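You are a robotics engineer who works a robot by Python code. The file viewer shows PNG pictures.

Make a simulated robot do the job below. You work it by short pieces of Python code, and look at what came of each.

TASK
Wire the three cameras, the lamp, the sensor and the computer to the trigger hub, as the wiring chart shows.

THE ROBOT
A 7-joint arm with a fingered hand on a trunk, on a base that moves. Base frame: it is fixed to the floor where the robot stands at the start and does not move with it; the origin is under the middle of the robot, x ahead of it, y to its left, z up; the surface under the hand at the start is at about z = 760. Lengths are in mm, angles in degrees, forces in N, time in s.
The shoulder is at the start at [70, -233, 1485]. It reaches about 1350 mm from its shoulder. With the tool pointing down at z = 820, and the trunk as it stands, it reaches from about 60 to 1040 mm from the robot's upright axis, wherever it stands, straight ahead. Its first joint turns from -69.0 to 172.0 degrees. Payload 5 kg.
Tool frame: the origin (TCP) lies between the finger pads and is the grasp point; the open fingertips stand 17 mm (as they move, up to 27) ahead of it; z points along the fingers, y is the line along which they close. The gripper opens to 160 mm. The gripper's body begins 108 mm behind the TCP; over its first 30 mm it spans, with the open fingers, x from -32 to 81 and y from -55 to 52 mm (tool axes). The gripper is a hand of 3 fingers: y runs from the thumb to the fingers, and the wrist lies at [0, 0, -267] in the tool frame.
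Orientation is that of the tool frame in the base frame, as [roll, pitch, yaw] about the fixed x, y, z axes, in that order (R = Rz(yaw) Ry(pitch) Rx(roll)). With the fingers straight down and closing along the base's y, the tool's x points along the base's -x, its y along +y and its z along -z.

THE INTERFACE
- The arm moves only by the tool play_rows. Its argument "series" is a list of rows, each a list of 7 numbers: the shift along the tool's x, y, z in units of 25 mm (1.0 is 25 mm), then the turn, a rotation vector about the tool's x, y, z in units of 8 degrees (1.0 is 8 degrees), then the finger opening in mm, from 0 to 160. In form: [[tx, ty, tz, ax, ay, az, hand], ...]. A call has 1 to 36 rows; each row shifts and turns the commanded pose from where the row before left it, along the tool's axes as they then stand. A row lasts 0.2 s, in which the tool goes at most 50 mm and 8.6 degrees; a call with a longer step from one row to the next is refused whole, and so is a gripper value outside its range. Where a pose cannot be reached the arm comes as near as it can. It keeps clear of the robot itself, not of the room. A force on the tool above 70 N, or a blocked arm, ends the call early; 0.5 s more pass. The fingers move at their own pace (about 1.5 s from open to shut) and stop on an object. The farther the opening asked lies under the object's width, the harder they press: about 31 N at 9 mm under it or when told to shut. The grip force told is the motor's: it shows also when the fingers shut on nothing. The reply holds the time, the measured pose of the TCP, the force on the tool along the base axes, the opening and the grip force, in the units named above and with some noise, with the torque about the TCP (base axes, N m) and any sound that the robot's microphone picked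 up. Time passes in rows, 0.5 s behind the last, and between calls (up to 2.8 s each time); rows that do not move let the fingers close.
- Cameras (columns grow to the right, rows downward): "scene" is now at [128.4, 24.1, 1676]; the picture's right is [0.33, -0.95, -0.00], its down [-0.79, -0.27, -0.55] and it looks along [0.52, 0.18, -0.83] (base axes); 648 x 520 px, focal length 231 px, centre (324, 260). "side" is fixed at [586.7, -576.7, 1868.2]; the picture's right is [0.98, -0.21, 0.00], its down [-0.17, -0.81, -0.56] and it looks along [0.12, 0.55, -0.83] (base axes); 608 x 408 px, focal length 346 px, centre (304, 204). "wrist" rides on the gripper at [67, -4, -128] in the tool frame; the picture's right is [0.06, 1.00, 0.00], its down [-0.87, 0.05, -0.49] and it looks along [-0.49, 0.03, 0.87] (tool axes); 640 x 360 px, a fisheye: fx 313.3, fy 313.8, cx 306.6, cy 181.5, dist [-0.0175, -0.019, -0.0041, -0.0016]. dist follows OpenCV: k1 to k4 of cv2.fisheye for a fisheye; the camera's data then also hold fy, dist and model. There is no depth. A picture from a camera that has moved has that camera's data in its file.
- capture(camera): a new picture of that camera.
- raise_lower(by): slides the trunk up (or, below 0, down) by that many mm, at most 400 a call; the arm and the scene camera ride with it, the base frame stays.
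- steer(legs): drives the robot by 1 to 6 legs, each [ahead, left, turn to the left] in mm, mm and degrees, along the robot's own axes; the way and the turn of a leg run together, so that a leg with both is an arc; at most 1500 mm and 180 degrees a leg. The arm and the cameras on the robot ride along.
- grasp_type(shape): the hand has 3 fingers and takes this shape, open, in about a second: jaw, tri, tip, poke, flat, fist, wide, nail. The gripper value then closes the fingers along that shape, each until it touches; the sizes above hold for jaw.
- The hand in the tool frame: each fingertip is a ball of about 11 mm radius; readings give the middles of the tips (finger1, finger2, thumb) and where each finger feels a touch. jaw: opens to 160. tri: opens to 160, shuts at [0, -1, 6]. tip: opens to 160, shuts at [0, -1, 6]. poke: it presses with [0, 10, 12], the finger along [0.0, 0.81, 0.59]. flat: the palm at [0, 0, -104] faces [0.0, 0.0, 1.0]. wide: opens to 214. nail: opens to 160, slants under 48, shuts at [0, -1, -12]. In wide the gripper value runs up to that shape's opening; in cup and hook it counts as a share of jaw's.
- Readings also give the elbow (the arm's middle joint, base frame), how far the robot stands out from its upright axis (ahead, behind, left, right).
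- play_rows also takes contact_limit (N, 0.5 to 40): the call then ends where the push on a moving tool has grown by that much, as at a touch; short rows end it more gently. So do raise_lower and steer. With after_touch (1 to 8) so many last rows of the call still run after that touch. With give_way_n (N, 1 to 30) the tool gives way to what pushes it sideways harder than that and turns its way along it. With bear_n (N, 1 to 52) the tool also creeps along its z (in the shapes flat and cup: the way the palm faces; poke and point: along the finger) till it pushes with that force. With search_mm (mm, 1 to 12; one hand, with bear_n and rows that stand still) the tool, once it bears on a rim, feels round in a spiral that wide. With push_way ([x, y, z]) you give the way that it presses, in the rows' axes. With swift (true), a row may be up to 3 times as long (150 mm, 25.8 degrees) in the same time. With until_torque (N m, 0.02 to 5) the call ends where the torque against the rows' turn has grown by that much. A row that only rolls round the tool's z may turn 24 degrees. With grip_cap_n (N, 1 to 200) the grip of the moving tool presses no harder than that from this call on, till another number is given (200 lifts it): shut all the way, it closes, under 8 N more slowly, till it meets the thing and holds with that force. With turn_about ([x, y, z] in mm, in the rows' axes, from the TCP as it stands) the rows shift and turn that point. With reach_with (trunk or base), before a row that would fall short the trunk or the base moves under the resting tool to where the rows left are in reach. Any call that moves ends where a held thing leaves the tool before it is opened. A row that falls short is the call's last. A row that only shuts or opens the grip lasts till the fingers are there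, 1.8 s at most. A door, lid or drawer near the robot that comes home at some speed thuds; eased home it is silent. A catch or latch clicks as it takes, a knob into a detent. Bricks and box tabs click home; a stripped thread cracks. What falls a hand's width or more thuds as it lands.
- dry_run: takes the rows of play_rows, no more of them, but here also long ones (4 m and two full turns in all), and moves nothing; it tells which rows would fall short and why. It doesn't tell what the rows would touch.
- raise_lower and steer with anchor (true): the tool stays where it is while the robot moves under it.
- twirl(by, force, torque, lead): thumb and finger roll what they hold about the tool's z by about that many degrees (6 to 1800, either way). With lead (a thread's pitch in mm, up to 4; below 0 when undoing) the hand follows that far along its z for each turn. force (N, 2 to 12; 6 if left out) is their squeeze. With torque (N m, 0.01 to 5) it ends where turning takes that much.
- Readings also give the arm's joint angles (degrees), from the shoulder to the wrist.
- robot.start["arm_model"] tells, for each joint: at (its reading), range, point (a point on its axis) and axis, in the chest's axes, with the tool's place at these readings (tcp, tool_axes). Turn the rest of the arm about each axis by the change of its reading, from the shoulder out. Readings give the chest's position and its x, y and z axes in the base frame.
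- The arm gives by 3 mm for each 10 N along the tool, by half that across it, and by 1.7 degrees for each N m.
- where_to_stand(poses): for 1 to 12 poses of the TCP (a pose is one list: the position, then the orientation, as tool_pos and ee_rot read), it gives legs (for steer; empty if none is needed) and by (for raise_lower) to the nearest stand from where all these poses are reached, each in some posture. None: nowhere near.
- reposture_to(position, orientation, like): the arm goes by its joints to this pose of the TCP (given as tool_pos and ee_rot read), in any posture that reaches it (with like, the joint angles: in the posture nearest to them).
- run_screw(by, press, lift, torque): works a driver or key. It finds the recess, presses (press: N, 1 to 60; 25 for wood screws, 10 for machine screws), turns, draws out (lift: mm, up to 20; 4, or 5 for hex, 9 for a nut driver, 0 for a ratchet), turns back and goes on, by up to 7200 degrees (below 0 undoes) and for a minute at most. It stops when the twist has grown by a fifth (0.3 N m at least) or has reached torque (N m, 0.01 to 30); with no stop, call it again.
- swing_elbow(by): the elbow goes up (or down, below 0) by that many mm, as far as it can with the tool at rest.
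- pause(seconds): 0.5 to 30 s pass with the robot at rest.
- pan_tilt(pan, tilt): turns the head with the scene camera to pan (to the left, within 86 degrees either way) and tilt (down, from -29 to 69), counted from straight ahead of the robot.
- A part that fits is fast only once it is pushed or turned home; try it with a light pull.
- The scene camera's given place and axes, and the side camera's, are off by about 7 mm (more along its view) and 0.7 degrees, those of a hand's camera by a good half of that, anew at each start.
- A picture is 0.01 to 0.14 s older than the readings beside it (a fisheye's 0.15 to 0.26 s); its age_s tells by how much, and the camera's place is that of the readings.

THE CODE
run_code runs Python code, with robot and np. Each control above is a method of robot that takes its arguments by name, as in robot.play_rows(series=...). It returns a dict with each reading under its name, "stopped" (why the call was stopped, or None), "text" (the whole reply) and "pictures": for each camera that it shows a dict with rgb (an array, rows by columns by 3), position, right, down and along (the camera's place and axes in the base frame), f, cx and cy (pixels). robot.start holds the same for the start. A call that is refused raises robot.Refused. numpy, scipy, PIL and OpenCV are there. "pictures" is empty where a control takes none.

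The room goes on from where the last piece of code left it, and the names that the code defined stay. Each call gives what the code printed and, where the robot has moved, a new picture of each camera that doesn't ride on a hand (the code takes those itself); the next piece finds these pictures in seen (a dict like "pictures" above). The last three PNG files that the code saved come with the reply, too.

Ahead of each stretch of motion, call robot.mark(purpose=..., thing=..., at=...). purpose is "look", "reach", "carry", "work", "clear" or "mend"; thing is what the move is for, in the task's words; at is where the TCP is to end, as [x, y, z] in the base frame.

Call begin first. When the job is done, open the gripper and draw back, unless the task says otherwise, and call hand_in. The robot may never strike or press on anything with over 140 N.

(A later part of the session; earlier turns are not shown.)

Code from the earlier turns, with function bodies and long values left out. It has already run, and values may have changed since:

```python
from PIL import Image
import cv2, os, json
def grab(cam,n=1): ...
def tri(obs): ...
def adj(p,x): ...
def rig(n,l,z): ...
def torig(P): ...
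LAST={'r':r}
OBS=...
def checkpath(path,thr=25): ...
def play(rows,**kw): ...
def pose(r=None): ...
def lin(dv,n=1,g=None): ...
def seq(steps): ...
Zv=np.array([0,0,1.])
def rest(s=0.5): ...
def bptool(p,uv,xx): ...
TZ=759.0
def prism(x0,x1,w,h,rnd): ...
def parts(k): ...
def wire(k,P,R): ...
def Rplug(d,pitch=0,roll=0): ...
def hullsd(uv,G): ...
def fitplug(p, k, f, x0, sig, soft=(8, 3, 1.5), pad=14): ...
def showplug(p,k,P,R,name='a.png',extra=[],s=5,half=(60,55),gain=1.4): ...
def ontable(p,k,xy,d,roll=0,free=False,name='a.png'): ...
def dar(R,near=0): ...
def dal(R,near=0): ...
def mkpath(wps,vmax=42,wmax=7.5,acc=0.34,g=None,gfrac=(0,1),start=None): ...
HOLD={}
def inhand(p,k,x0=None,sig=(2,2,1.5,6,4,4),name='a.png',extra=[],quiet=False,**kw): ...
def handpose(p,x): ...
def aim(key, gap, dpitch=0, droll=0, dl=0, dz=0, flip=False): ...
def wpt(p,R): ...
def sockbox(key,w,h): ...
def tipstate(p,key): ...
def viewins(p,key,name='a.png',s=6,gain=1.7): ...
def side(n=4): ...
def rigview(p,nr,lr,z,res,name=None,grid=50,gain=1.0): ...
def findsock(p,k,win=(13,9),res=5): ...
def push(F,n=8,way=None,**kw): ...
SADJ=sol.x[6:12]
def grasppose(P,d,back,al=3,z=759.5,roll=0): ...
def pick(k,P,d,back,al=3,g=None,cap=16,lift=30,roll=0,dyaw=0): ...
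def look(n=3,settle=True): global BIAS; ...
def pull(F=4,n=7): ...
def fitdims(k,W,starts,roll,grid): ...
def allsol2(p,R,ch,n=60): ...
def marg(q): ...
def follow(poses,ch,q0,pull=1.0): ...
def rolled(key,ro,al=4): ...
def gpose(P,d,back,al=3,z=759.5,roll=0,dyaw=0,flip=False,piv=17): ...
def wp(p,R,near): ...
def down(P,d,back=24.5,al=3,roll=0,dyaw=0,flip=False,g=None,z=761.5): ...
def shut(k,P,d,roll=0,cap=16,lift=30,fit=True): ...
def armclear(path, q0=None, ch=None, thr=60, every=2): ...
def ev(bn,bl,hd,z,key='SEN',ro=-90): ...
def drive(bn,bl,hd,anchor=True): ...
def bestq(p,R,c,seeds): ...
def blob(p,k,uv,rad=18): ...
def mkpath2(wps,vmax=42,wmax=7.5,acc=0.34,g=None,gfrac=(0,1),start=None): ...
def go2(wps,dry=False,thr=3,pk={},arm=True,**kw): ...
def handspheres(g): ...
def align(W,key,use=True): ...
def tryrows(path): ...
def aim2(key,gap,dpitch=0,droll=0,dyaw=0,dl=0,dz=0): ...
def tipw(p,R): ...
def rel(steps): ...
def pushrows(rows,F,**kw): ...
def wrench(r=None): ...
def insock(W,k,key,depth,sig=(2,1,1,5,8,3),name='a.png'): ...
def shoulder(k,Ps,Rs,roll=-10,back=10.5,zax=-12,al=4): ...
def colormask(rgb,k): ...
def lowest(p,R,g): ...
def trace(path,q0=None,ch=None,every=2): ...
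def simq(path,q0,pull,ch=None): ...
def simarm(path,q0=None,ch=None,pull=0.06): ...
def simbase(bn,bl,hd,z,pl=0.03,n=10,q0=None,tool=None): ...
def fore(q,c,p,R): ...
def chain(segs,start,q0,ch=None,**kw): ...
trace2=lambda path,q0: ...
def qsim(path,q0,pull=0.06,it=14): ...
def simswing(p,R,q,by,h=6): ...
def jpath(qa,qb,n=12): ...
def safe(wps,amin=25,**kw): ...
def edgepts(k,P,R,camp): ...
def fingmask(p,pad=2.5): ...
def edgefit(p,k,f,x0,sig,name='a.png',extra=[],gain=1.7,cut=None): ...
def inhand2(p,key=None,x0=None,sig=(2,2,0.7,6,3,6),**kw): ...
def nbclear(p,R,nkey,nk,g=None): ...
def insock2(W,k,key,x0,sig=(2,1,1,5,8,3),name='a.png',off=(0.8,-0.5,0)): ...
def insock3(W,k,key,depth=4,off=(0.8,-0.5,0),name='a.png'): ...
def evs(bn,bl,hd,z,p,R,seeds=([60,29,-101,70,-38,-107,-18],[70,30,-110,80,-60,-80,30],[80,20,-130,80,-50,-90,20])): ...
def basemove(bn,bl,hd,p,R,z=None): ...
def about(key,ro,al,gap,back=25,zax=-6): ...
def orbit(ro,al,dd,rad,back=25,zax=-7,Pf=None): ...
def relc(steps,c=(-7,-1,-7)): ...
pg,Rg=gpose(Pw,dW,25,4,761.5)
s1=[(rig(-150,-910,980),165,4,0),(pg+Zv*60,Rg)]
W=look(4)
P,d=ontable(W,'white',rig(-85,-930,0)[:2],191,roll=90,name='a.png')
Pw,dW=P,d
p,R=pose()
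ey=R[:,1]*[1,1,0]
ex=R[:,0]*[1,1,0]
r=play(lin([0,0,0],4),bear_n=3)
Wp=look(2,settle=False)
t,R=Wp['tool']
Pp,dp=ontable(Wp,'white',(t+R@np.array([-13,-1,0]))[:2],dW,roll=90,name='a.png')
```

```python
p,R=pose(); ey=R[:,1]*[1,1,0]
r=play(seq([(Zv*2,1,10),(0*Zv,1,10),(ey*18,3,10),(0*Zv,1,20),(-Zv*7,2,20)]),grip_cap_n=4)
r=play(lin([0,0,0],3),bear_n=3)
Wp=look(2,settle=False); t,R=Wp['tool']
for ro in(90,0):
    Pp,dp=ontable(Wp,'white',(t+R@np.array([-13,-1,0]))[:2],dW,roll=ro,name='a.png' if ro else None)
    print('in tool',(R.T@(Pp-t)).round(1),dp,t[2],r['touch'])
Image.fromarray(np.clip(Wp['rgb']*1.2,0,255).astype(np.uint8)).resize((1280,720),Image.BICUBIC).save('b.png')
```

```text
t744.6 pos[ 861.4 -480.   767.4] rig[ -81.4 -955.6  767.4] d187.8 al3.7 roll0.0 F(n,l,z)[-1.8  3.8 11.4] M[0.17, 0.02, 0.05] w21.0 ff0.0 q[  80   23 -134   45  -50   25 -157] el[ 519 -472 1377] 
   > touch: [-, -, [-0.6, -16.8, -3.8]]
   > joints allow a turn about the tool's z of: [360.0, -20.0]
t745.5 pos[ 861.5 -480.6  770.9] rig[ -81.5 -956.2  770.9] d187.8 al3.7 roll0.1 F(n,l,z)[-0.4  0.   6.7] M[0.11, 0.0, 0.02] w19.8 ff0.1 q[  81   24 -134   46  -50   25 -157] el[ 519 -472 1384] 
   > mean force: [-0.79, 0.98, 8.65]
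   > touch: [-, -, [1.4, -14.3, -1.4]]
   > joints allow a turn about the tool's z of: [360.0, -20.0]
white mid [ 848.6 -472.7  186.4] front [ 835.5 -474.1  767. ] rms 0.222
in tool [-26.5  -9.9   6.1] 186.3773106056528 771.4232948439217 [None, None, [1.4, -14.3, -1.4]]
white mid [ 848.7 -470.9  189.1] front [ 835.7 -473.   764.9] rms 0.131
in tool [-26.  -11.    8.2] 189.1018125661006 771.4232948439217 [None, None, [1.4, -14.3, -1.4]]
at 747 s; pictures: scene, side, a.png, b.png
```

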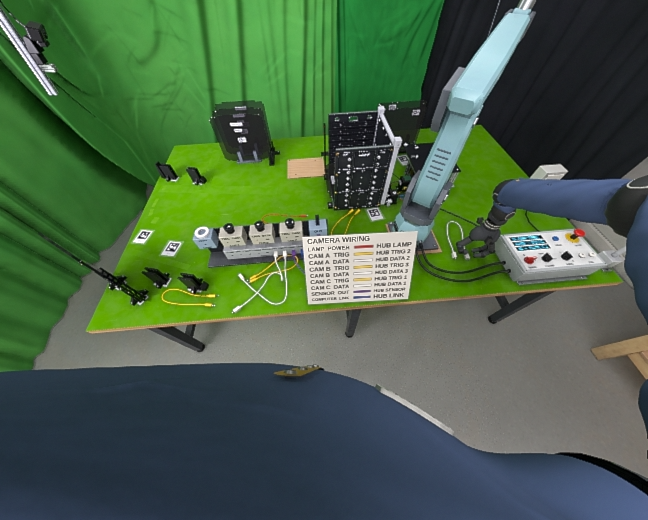

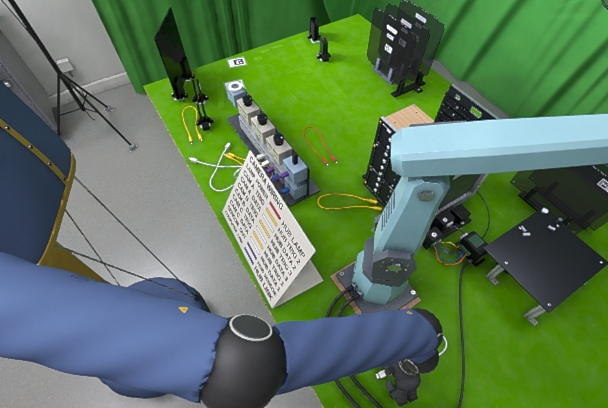

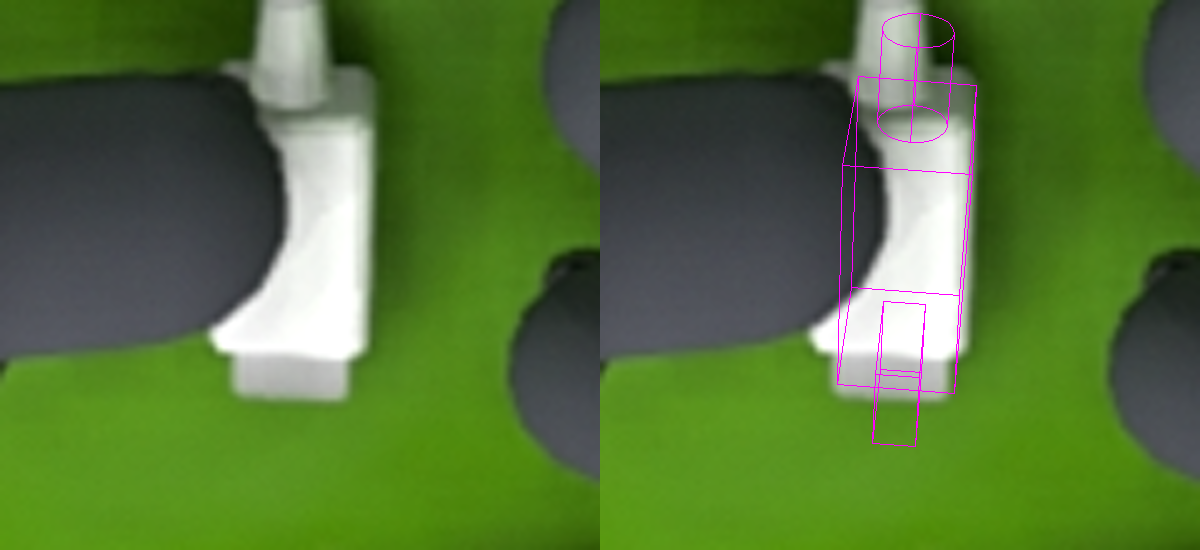

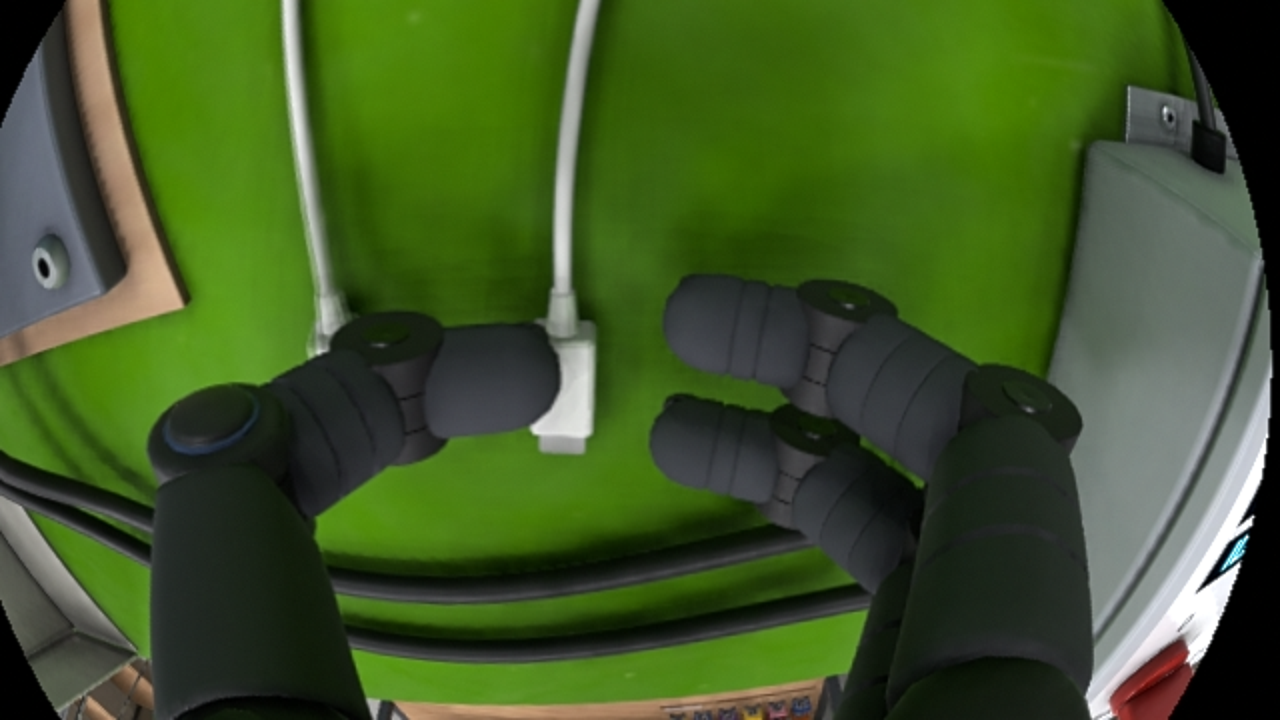

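```python
S0=side(3); r=rest(25); S1=side(3)
a=rigview(S0,(-150,220),(-1080,-820),TZ+7,2,None); b=rigview(S1,(-150,220),(-1080,-820),TZ+7,2,None)
Image.fromarray(np.hstack([a,b])).save('c.png')
Wp=look(2,settle=False); t,R=Wp['tool']
Pp,dp=ontable(Wp,'white',(t+R@np.array([-13,-10,0]))[:2],dW,roll=0,name='a.png'); print((R.T@(Pp-t)).round(1),dp,r['touch'],r['fingertips'])
```

```text
t772.7 pos[ 865.  -480.9  769.3] rig[ -78.3 -957.7  769.3] d187.7 al3.8 roll0.2 F(n,l,z)[0.1 1.5 3. ] M[0.03, 0.01, -0.02] w20.6 ff0.0 q[  81   24 -134   46  -50   25 -157] el[ 520 -470 1381] 
   > mean force: [-0.24, 0.48, 3.71]
   > touch: [-, -, [2.3, -13.7, -1.4]]
white mid [ 850.7 -470.2  189.2] front [ 837.8 -472.3  764.9] rms 0.07
[-24.3 -10.    6.3] 189.19918921162773 [None, None, [2.3, -13.7, -1.4]] [[14.6, 20.6, -12.1], [-15.2, 21.6, -11.6], [-0.2, -22.3, -14.5]]
at 773 s; pictures: scene, side, c.png, a.png
```

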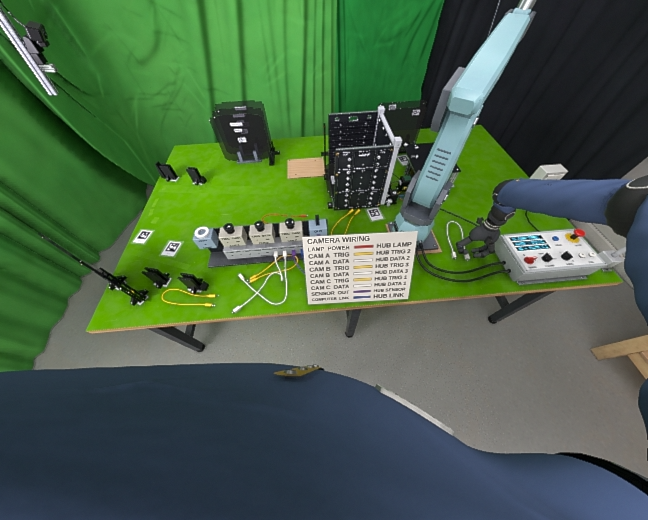

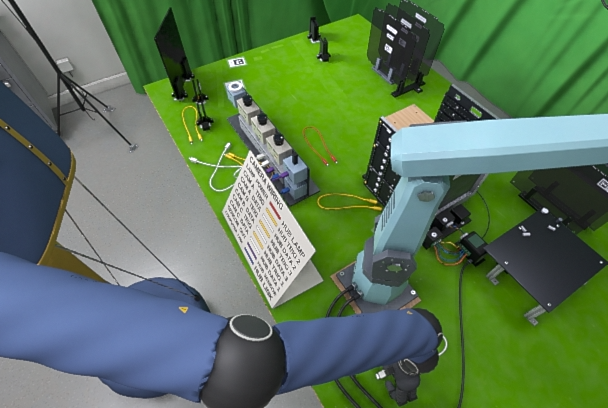

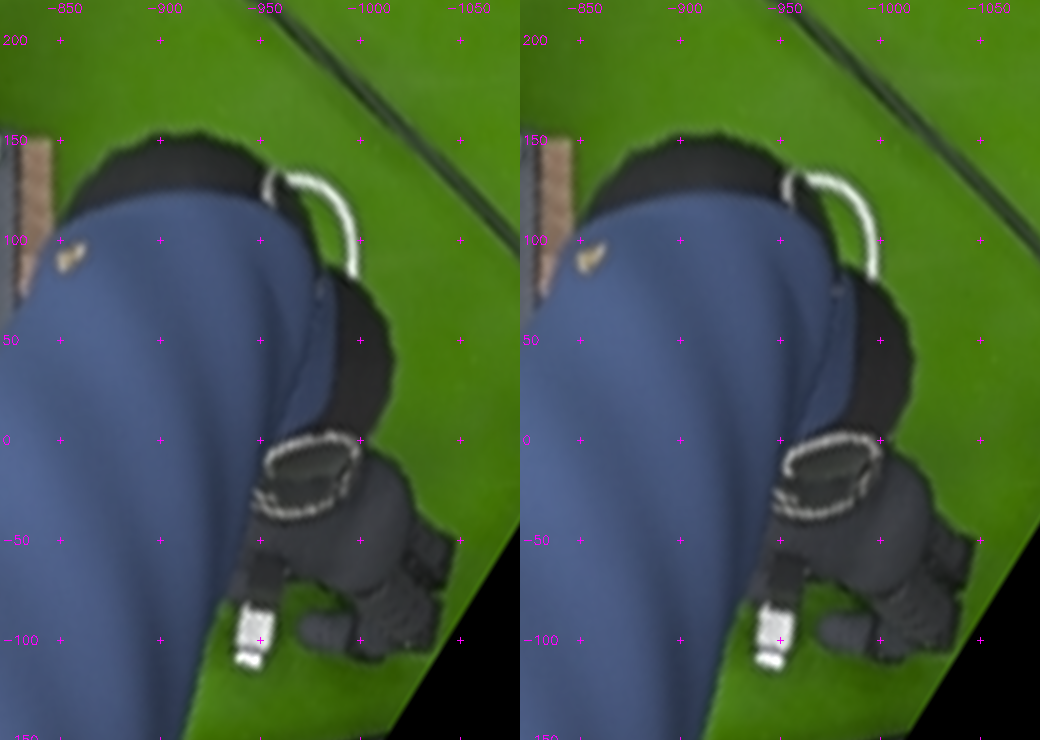

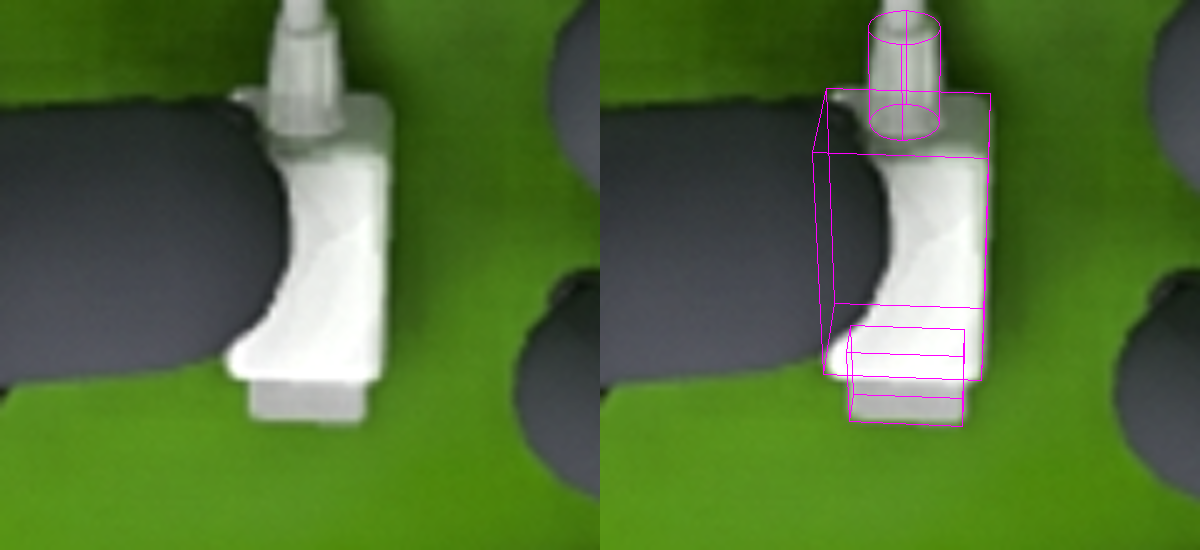

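```python
p,R=pose(); ey=R[:,1]*[1,1,0]; ex=R[:,0]*[1,1,0]
robot.mark(purpose='reach',thing='third white cable plug (now flat)',at=[float(v) for v in p-ey*9-Zv*10])
r=play(seq([(Zv*2.5-ey*2,1,20),(-ey*7.2+ex*1.0,1,20),(-Zv*9.5,1,20)]))
if r['wrist_force'][2]<5: r=play(lin([0,0,0],3),bear_n=3)
Wp=look(2,settle=False); t,R=Wp['tool']
for ro in(90,0):
    Pp,dp=ontable(Wp,'white',(t+R@np.array([-13,-1,0]))[:2],dW,roll=ro,name='a.png' if ro else None)
    print('in tool',(R.T@(Pp-t)).round(1),dp,t[2],r['touch'])
Image.fromarray(np.clip(Wp['rgb']*1.2,0,255).astype(np.uint8)).resize((1280,720),Image.BICUBIC).save('b.png')
```

```text
t773.6 pos[ 862.4 -469.6  762. ] rig[ -76.9 -946.2  762. ] d187.9 al3.9 roll0.3 F(n,l,z)[ 0.6 -0.2  0.5] M[-0.02, 0.02, -0.01] w19.7 ff0.2 q[  80   23 -134   46  -50   24 -157] el[ 524 -470 1378] 
   > joints allow a turn about the tool's z of: [360.0, -20.0]
t774.8 pos[ 862.4 -469.4  758.6] rig[ -76.9 -946.   758.6] d187.9 al3.8 roll0.4 F(n,l,z)[0.3 0.3 0.3] M[0.01, 0.0, 0.0] w20.1 ff0.0 q[  80   23 -134   46  -50   24 -157] el[ 523 -469 1372] 
   > mean force: [0.28, -0.08, 0.54]
   > touch: [[20.7, 13.7, -0.6], -, -]
   > joints allow a turn about the tool's z of: [360.0, -20.0]
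white mid [ 852.1 -470.6  189.8] front [ 839.1 -472.8  767. ] rms 0.372
in tool [-25.6  -1.   -6.2] 189.82041584392468 759.04268751553 [[20.7, 13.7, -0.6], None, None]
white mid [ 851.9 -470.4  189.6] front [ 838.9 -472.6  764.9] rms 0.076
in tool [-25.6  -1.2  -4.1] 189.56079876538502 759.04268751553 [[20.7, 13.7, -0.6], None, None]
at 775 s; pictures: scene, side, a.png, b.png
```

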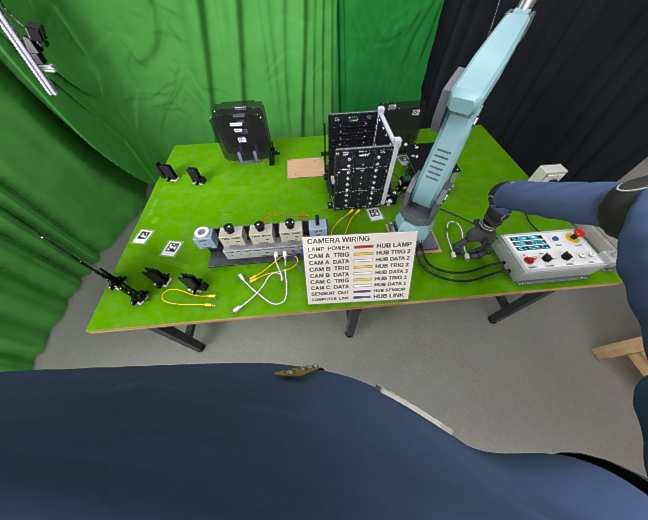

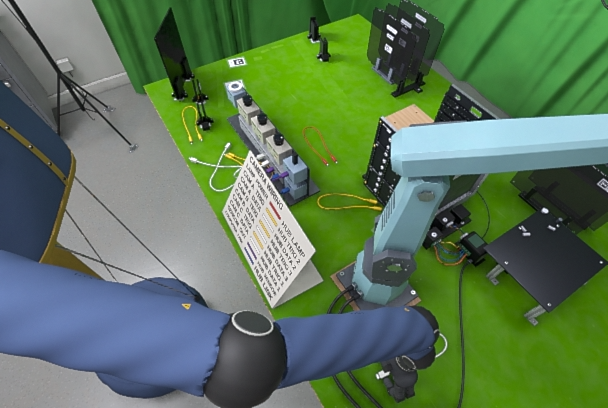

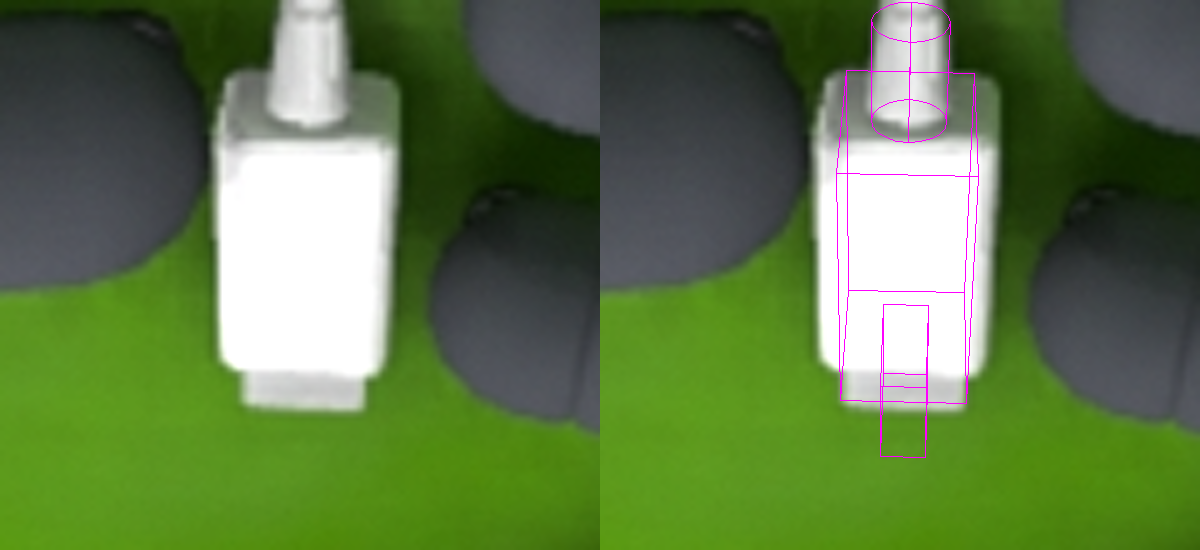

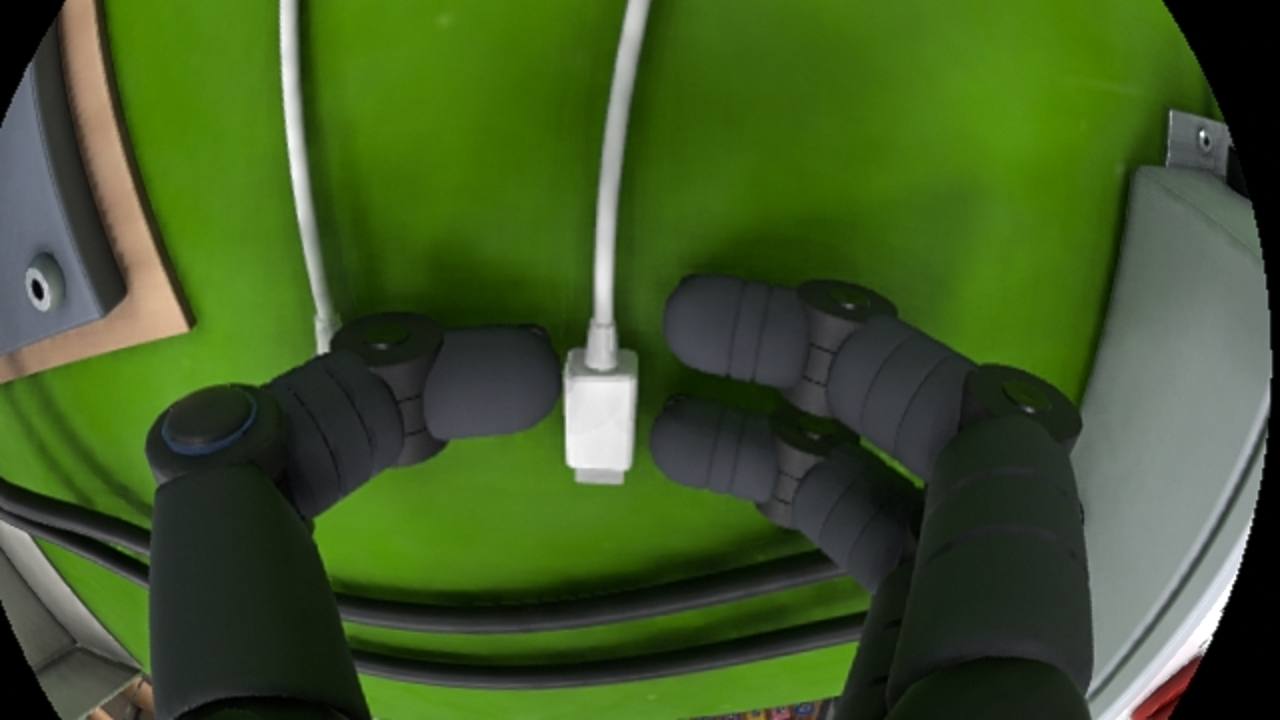

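```python
robot.mark(purpose='carry',thing='third white cable, plug for hub DATA 1',at=[float(v) for v in rig(-25,-19.6,806)])
r=play(lin([0,0,0],1,0),bear_n=3,grip_cap_n=5)
r=play(seq([(0*Zv,1,0),(Zv*14,2,0),(Zv*16,1,0)]),grip_cap_n=15); print(r['fingertips'])
HOLD.update(k='white',x=np.array([-25.6,-1.2,-4.1,1.6,3.8,-3]))
W=look(3); x=inhand(W,'white',name='b.png'); HOLD['x']=x; x2=inhand2(W)
```

```text
t776.3 pos[ 865.2 -470.3  758.5] rig[ -74.5 -947.8  758.5] d187.9 al3.7 roll0.4 F(n,l,z)[-1.7  0.6  5.1] M[-0.02, -0.06, 0.02] w8.9 ff5.3 q[  80   23 -134   45  -50   24 -157] el[ 518 -464 1373] 
   > touch: [[14.5, 4.6, -4.8], [-15.9, 9.4, -12.0], [0.8, -10.0, -10.9]]
   > joints allow a turn about the tool's z of: [360.0, -20.0]
t777.6 pos[ 863.2 -470.   787.9] rig[ -76.3 -946.8  787.9] d188.0 al3.7 roll0.4 F(n,l,z)[-0.3 -0.4  0.4] M[0.02, 0.01, -0.02] w6.8 ff10.3 q[  83   24 -134   50  -51   23 -156] el[ 522 -480 1398] 
   > touch: [[11.1, 1.5, -9.0], [-15.6, 8.6, -11.7], [0.3, -6.8, -11.8]]
   > joints allow a turn about the tool's z of: [360.0, -20.0]
[[15.4, 8.3, -11.3], [-14.6, 17.2, -10.8], [0.4, -18.5, -13.0]]
in hand [-27.1   0.8  -4.4   4.8   2.5  -3.1] rms 0.059
in hand [-27.1   0.6  -4.6   5.6   2.8  -5.3] rms 0.57 75
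at 779 s; pictures: scene, side, b.png, a.png
```

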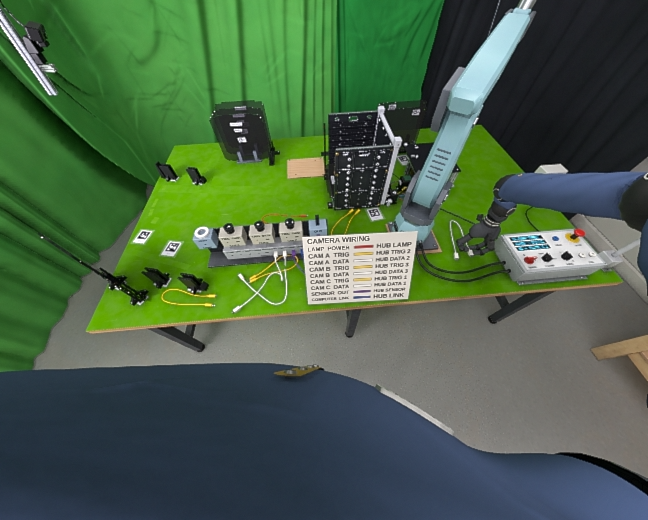

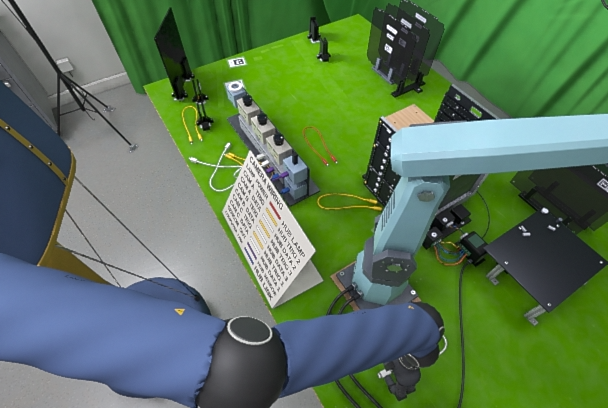

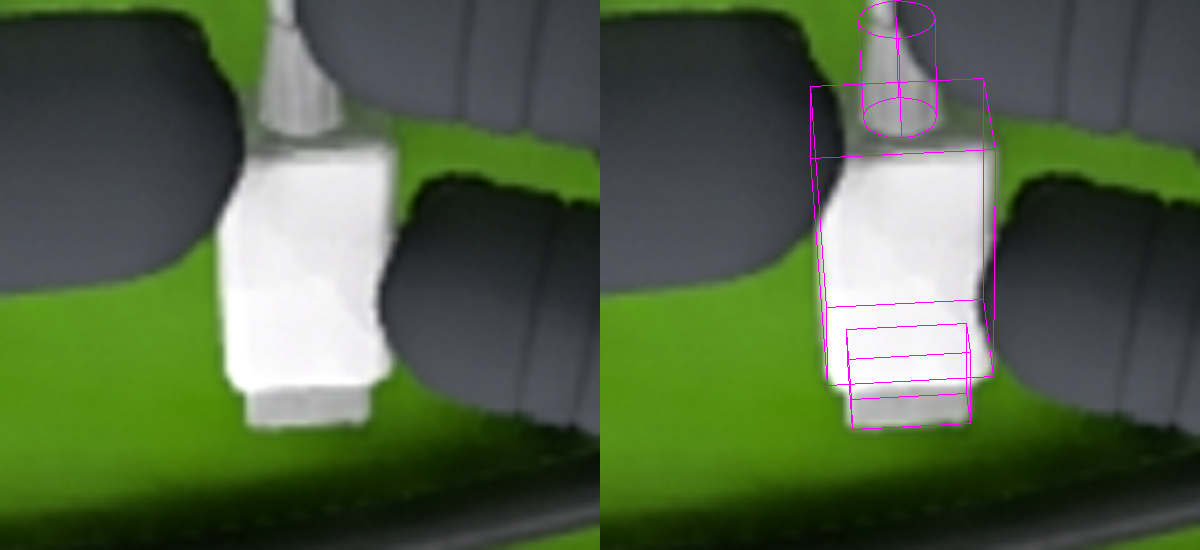

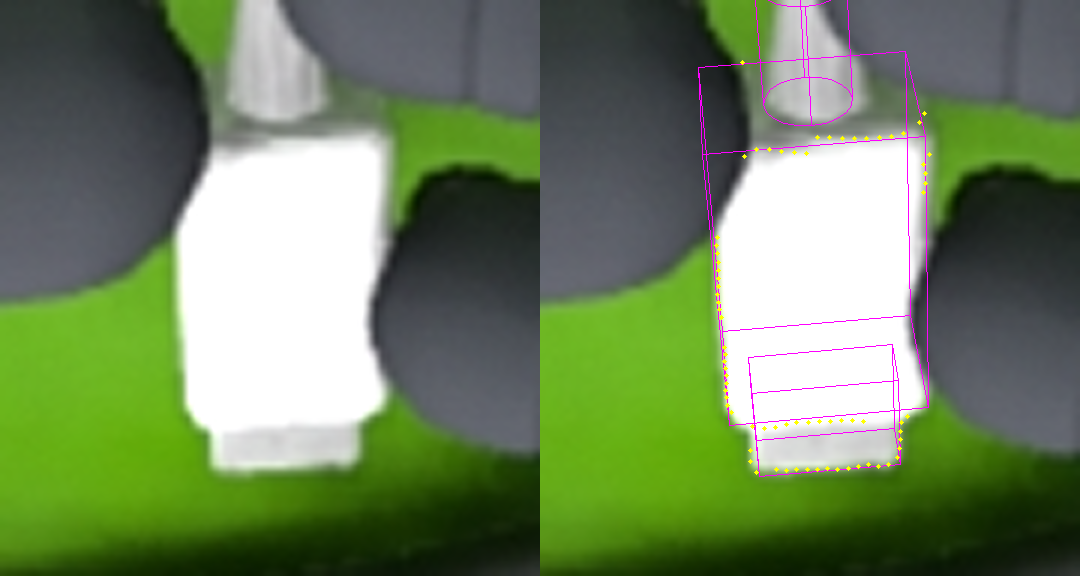

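```python
HOLD['x']=(x+x2)/2
s3=[(rig(-45,-945,960),186,4,0),(rig(-45,-935,1130),178,8,0),(rig(-75,-925,1235),165,12,0)]
r=safe(s3,vmax=32,acc=0.2)
W=look(2); x2=inhand2(W,name='b.png')
print(r['fingertips'],LAST['r']['finger_force'])
Image.fromarray(np.clip(W['rgb']*1.2,0,255).astype(np.uint8)).resize((1280,720),Image.BICUBIC).save('a.png')
```

```text
arm ('cyan', 95, 0.0, array([ 113.,   25., -137.,   58.,  -81.,   44., -144.]), array([-428., -840., 1669.]))
t784.2 pos[ 854.9 -449.3 1233.7] rig[ -77.  -924.6 1233.7] d165.2 al12.3 roll-0.3 F(n,l,z)[-0.  -0.3 -0.2] M[-0.03, 0.01, 0.01] w5.0 ff10.2 q[ 115   24 -139   60  -79   46 -143] el[ 489 -484 1680] 
   > touch: [[11.3, 0.6, -7.8], [-16.5, 8.3, -12.0], [-0.4, -9.4, -10.9]]
   > joints allow a turn about the tool's z of: [310.0, -30.0]
in hand [-26.8  -0.2  -4.6   2.8   4.7  -7. ] rms 0.5 72
[[14.9, 7.4, -11.3], [-14.6, 17.2, -10.8], [0.4, -18.5, -13.0]] 10.5
at 787 s; pictures: scene, side, b.png, a.png
```

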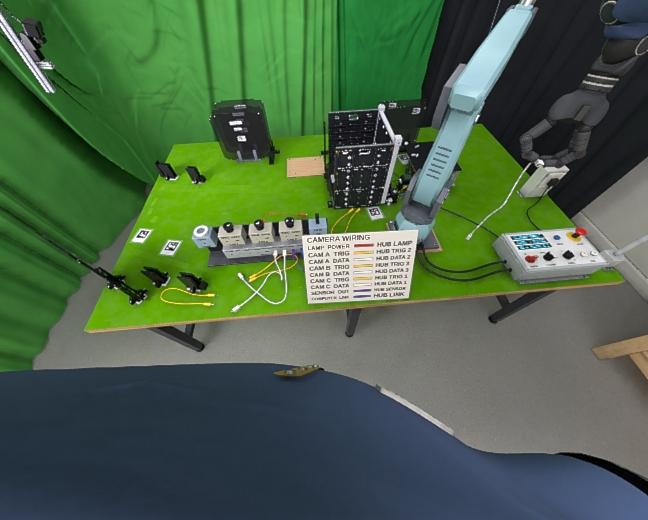

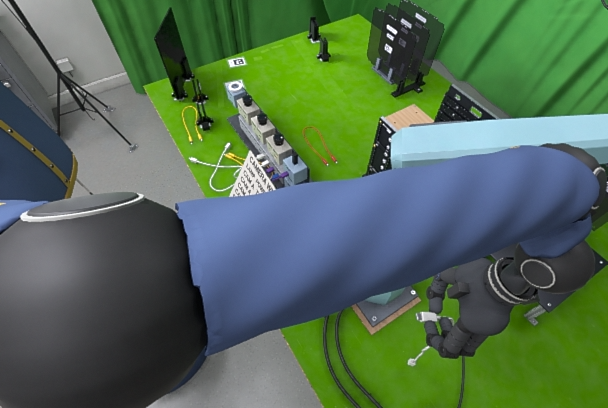

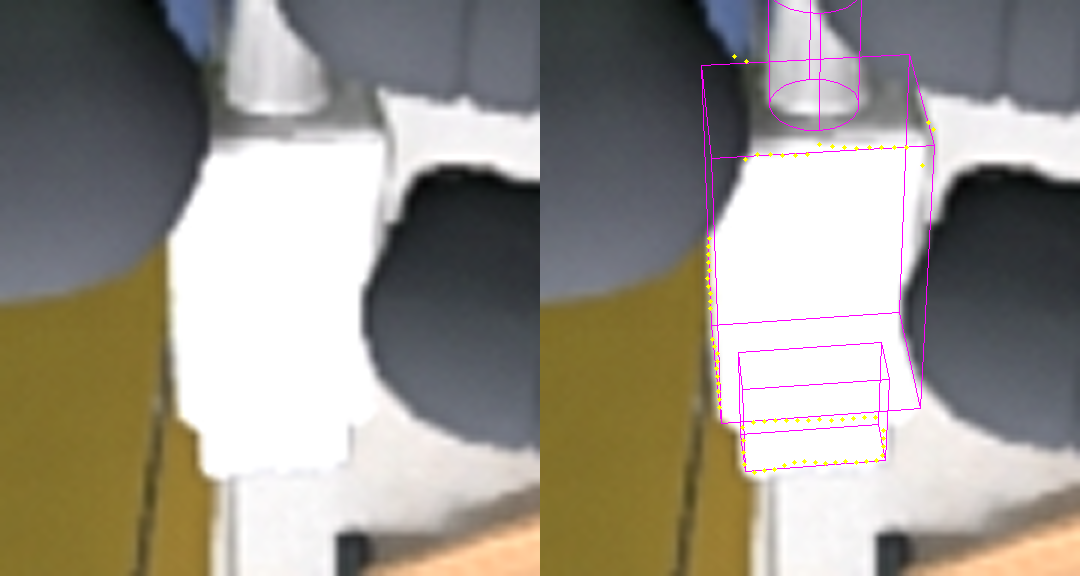

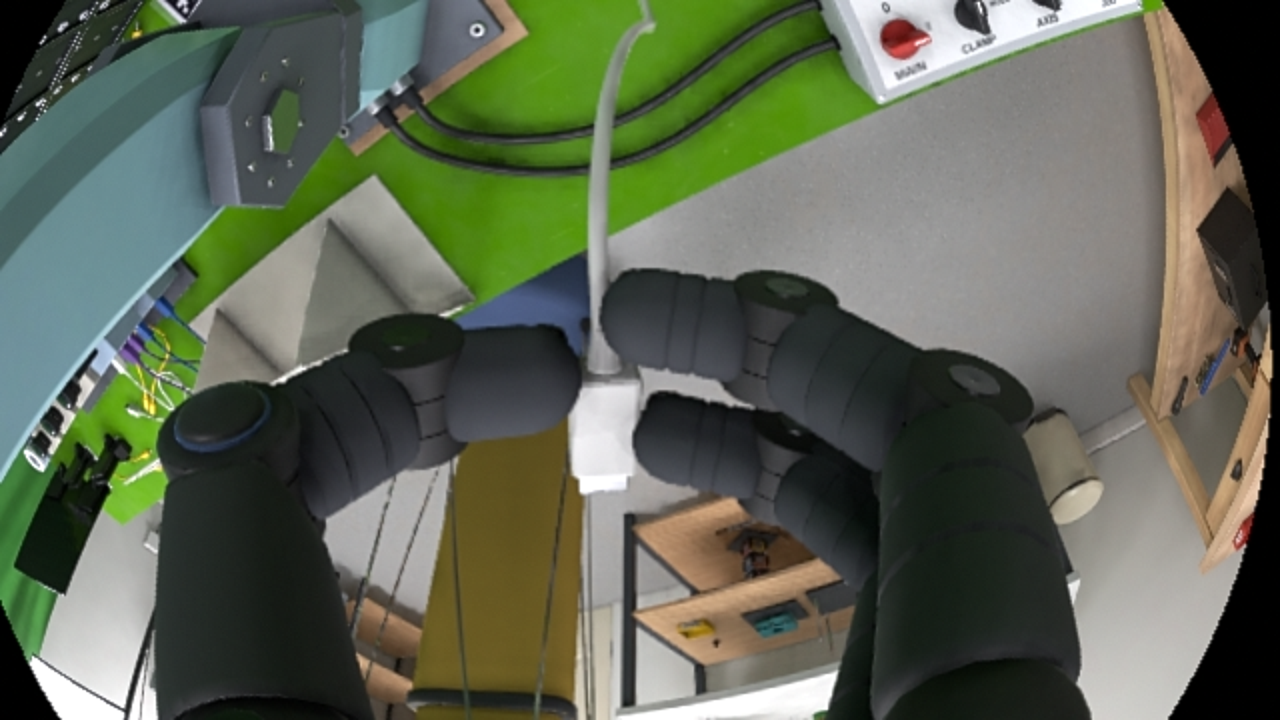

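```python
Sc=adj(grab('scene',1),SADJ); Sd=side(1)
X,e=tri([(Sc,469,237),(Sd,412,361)]); print('dangling',torig(X).round(),e)
s4=[(rig(-160,-880,1275),120,18,0),(rig(-235,-790,1285),60,24,0)]
path=mkpath2(s4,vmax=30,acc=0.15); o=simarm(path); print(len(path),checkpath(path,60),o,tryrows(path)); q1=o[3]; e1=path[-1][:2]
for bn,bl,hd in[(-765,690,-3.7),(-740,690,-3.7)]:
    c,p2,R2=basemove(bn,bl,hd,*e1); print((bn,bl,hd),torig(p2).round())
    s1=[(rig(-150,165,1250),45,20,0)]; s2=[(rig(-190,40,1080),40,16,0),(rig(-160,-35,920),25,8,0),aim2('hD1',25,dz=8)]
    chain([s1,s2,[aim2('hD1',-9)]],(p2,R2),q1,c)
```

```text
dangling [ -16. -969.  812.] [array([-0.4, -0.5]), array([-0.5,  0.9])]
20 {} ('cyan', 116, 0.0, array([ 116.,   65., -106.,  114.,  -68.,   18.,   -9.]), array([ -761., -1003.,  1589.])) every row is in reach
(-765, 690, -3.7) [-234.  107. 1285.]
5 {} ('plate', 476, 0.0, array([ 110.,   53., -105.,  112.,  -67.,    8.,   13.]), array([-642.,  -82., 1604.]))
15 {'rig': (30, 14)} ('lens', 89, 0.0, array([  76.,   32., -106.,   54.,  -61.,    8.,    7.]), array([-461.,   12., 1354.]))
3 {'rig': (-4, 2), 'lens': (8, 2)} ('lens', 63, 0.0, array([  75.,   26., -106.,   44.,  -62.,   10.,    3.]), array([-424.,   47., 1341.]))
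(-740, 690, -3.7) [-209.  107. 1285.]
5 {} ('plate', 476, 0.0, array([ 111.,   55., -105.,  115.,  -67.,    8.,   14.]), array([-639.,  -88., 1601.]))
15 {'rig': (30, 14)} ('lens', 89, 0.0, array([  76.,   35., -106.,   59.,  -61.,    6.,    8.]), array([-461.,   -7., 1358.]))
3 {'rig': (-4, 2), 'lens': (8, 2)} ('lens', 63, 0.0, array([  75.,   30., -105.,   51.,  -62.,    8.,    5.]), array([-426.,   23., 1345.]))
at 788 s; pictures: scene, side
```

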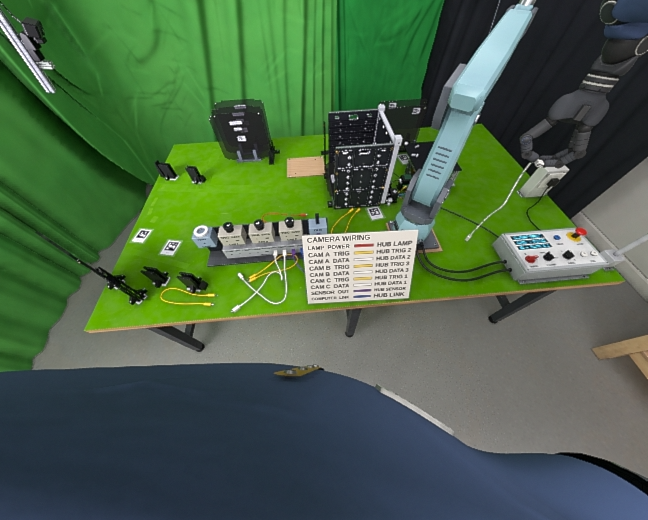

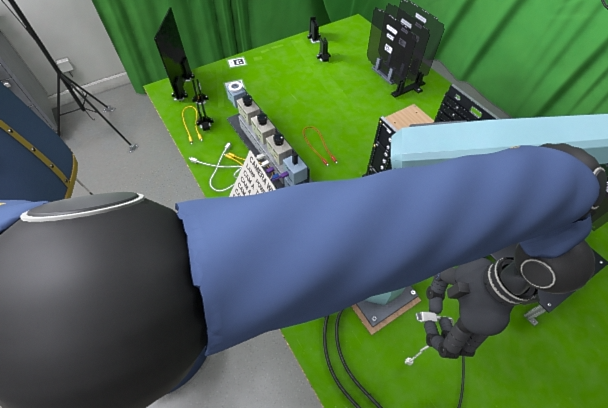

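```python
r=safe(s4,vmax=30,acc=0.15)
if r and not r['stopped']:
    r=drive(-765,690,-3.7,anchor=False)
    r=rest(1.5)
```

```text
arm ('cyan', 116, 0.0, array([ 116.,   65., -106.,  114.,  -68.,   18.,   -9.]), array([ -761., -1003.,  1589.]))
t793.1 pos[ 661.1 -378.  1284.2] rig[-234.7 -791.2 1284.2] d60.0 al23.8 roll-0.1 F(n,l,z)[-0.7  0.4  0. ] M[0.01, 0.0, 0.01] w4.0 ff14.4 q[ 120   64 -111  115  -66   18   -8] el[ 233 -747 1609] 
   > touch: [[9.9, 1.0, -7.1], [-15.4, 7.7, -12.3], [-0.2, -9.2, -10.8]]
   > joints allow a turn about the tool's z of: [180.0, -160.0]
t798.1 pos[ 355.3  457.9 1284.1] rig[-235.7   98.8 1284.1] d59.5 al23.9 roll-0.2 F(n,l,z)[-0.3  0.2 -0.2] M[-0.01, 0.0, 0.0] w4.0 ff15.0 q[ 120   64 -111  115  -66   18   -8] el[ -74   89 1608] 
   > touch: [[9.4, 0.6, -7.1], [-14.8, 7.3, -12.0], [0.2, -9.7, -9.4]]
base [-763.  692.] -3.8
t800.0 pos[ 355.5  457.  1284.9] rig[-235.8   97.9 1284.9] d59.6 al24.0 roll-0.1 F(n,l,z)[-0.6  0.3  0. ] M[0.03, -0.02, 0.02] w4.0 ff15.0 q[ 120   64 -111  115  -66   18   -8] el[ -74   89 1608] 
   > mean force: [-0.21, 0.1, -0.37]
   > touch: [[9.9, 1.6, -7.7], [-15.3, 8.0, -11.2], [0.0, -8.6, -10.6]]
at 800 s; pictures: scene, side
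```

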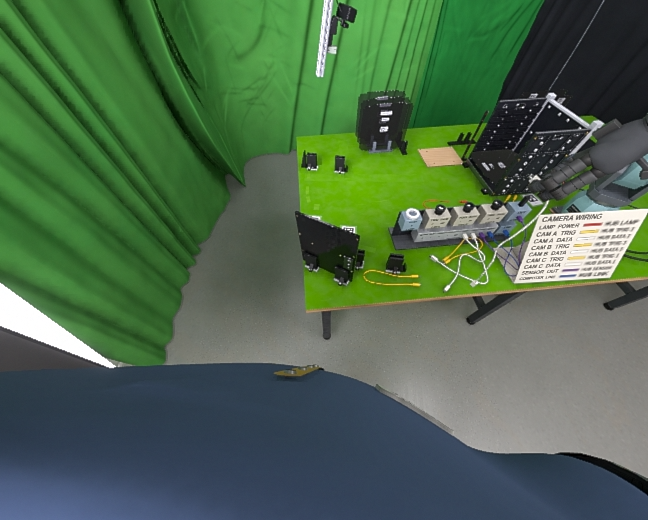

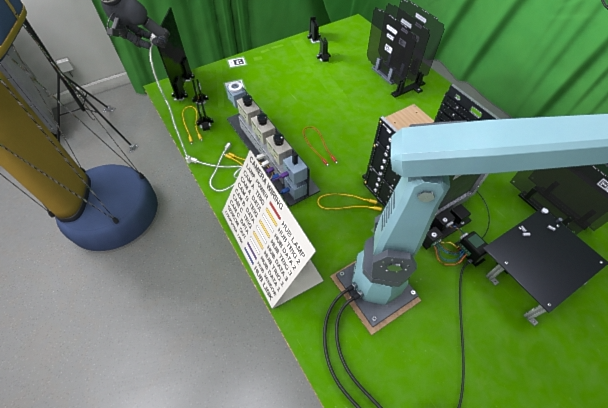

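```python
Sc=adj(grab('scene',3),SADJ); Sd=side(3)
def zoom(p,box,s,gain=1.0):
    x0,y0,x1,y1=box; im=np.ascontiguousarray(cv2.resize(np.clip(p['rgb'][y0:y1,x0:x1]*gain,0,255).astype(np.uint8),None,fx=s,fy=s,interpolation=cv2.INTER_CUBIC))
    for u in range((x0+19)//20*20,x1,20): cv2.putText(im,str(u),(int((u-x0+.5)*s)-12,10),0,0.4,(255,0,255),1); cv2.line(im,(int((u-x0+.5)*s),12),(int((u-x0+.5)*s),20),(255,0,255),1)
    for v in range((y0+19)//20*20,y1,20): cv2.putText(im,str(v),(0,int((v-y0+.5)*s)+4),0,0.4,(255,0,255),1); cv2.line(im,(26,int((v-y0+.5)*s)),(34,int((v-y0+.5)*s)),(255,0,255),1)
    return im
Image.fromarray(np.hstack([zoom(Sc,(410,190,560,310),5),zoom(Sd,(140,70,260,190),5)])).save('a.png')
X,e=tri([(Sc,474,284),(Sd,188,160)]); print('dangling',torig(X).round(),e)
rigview(Sd,(-330,20),(-150,400),TZ+6,2,'b.png')
W=look(3,settle=False); x2=inhand2(W,name='c.png')
```

```text
dangling [-277.   33.  851.] [array([-0.2, -0.4]), array([-0.3,  0.3])]
in hand [-27.5  -0.6  -5.1   1.6   1.2  -4.9] rms 0.5 66
at 802 s; pictures: a.png, b.png, c.png
```

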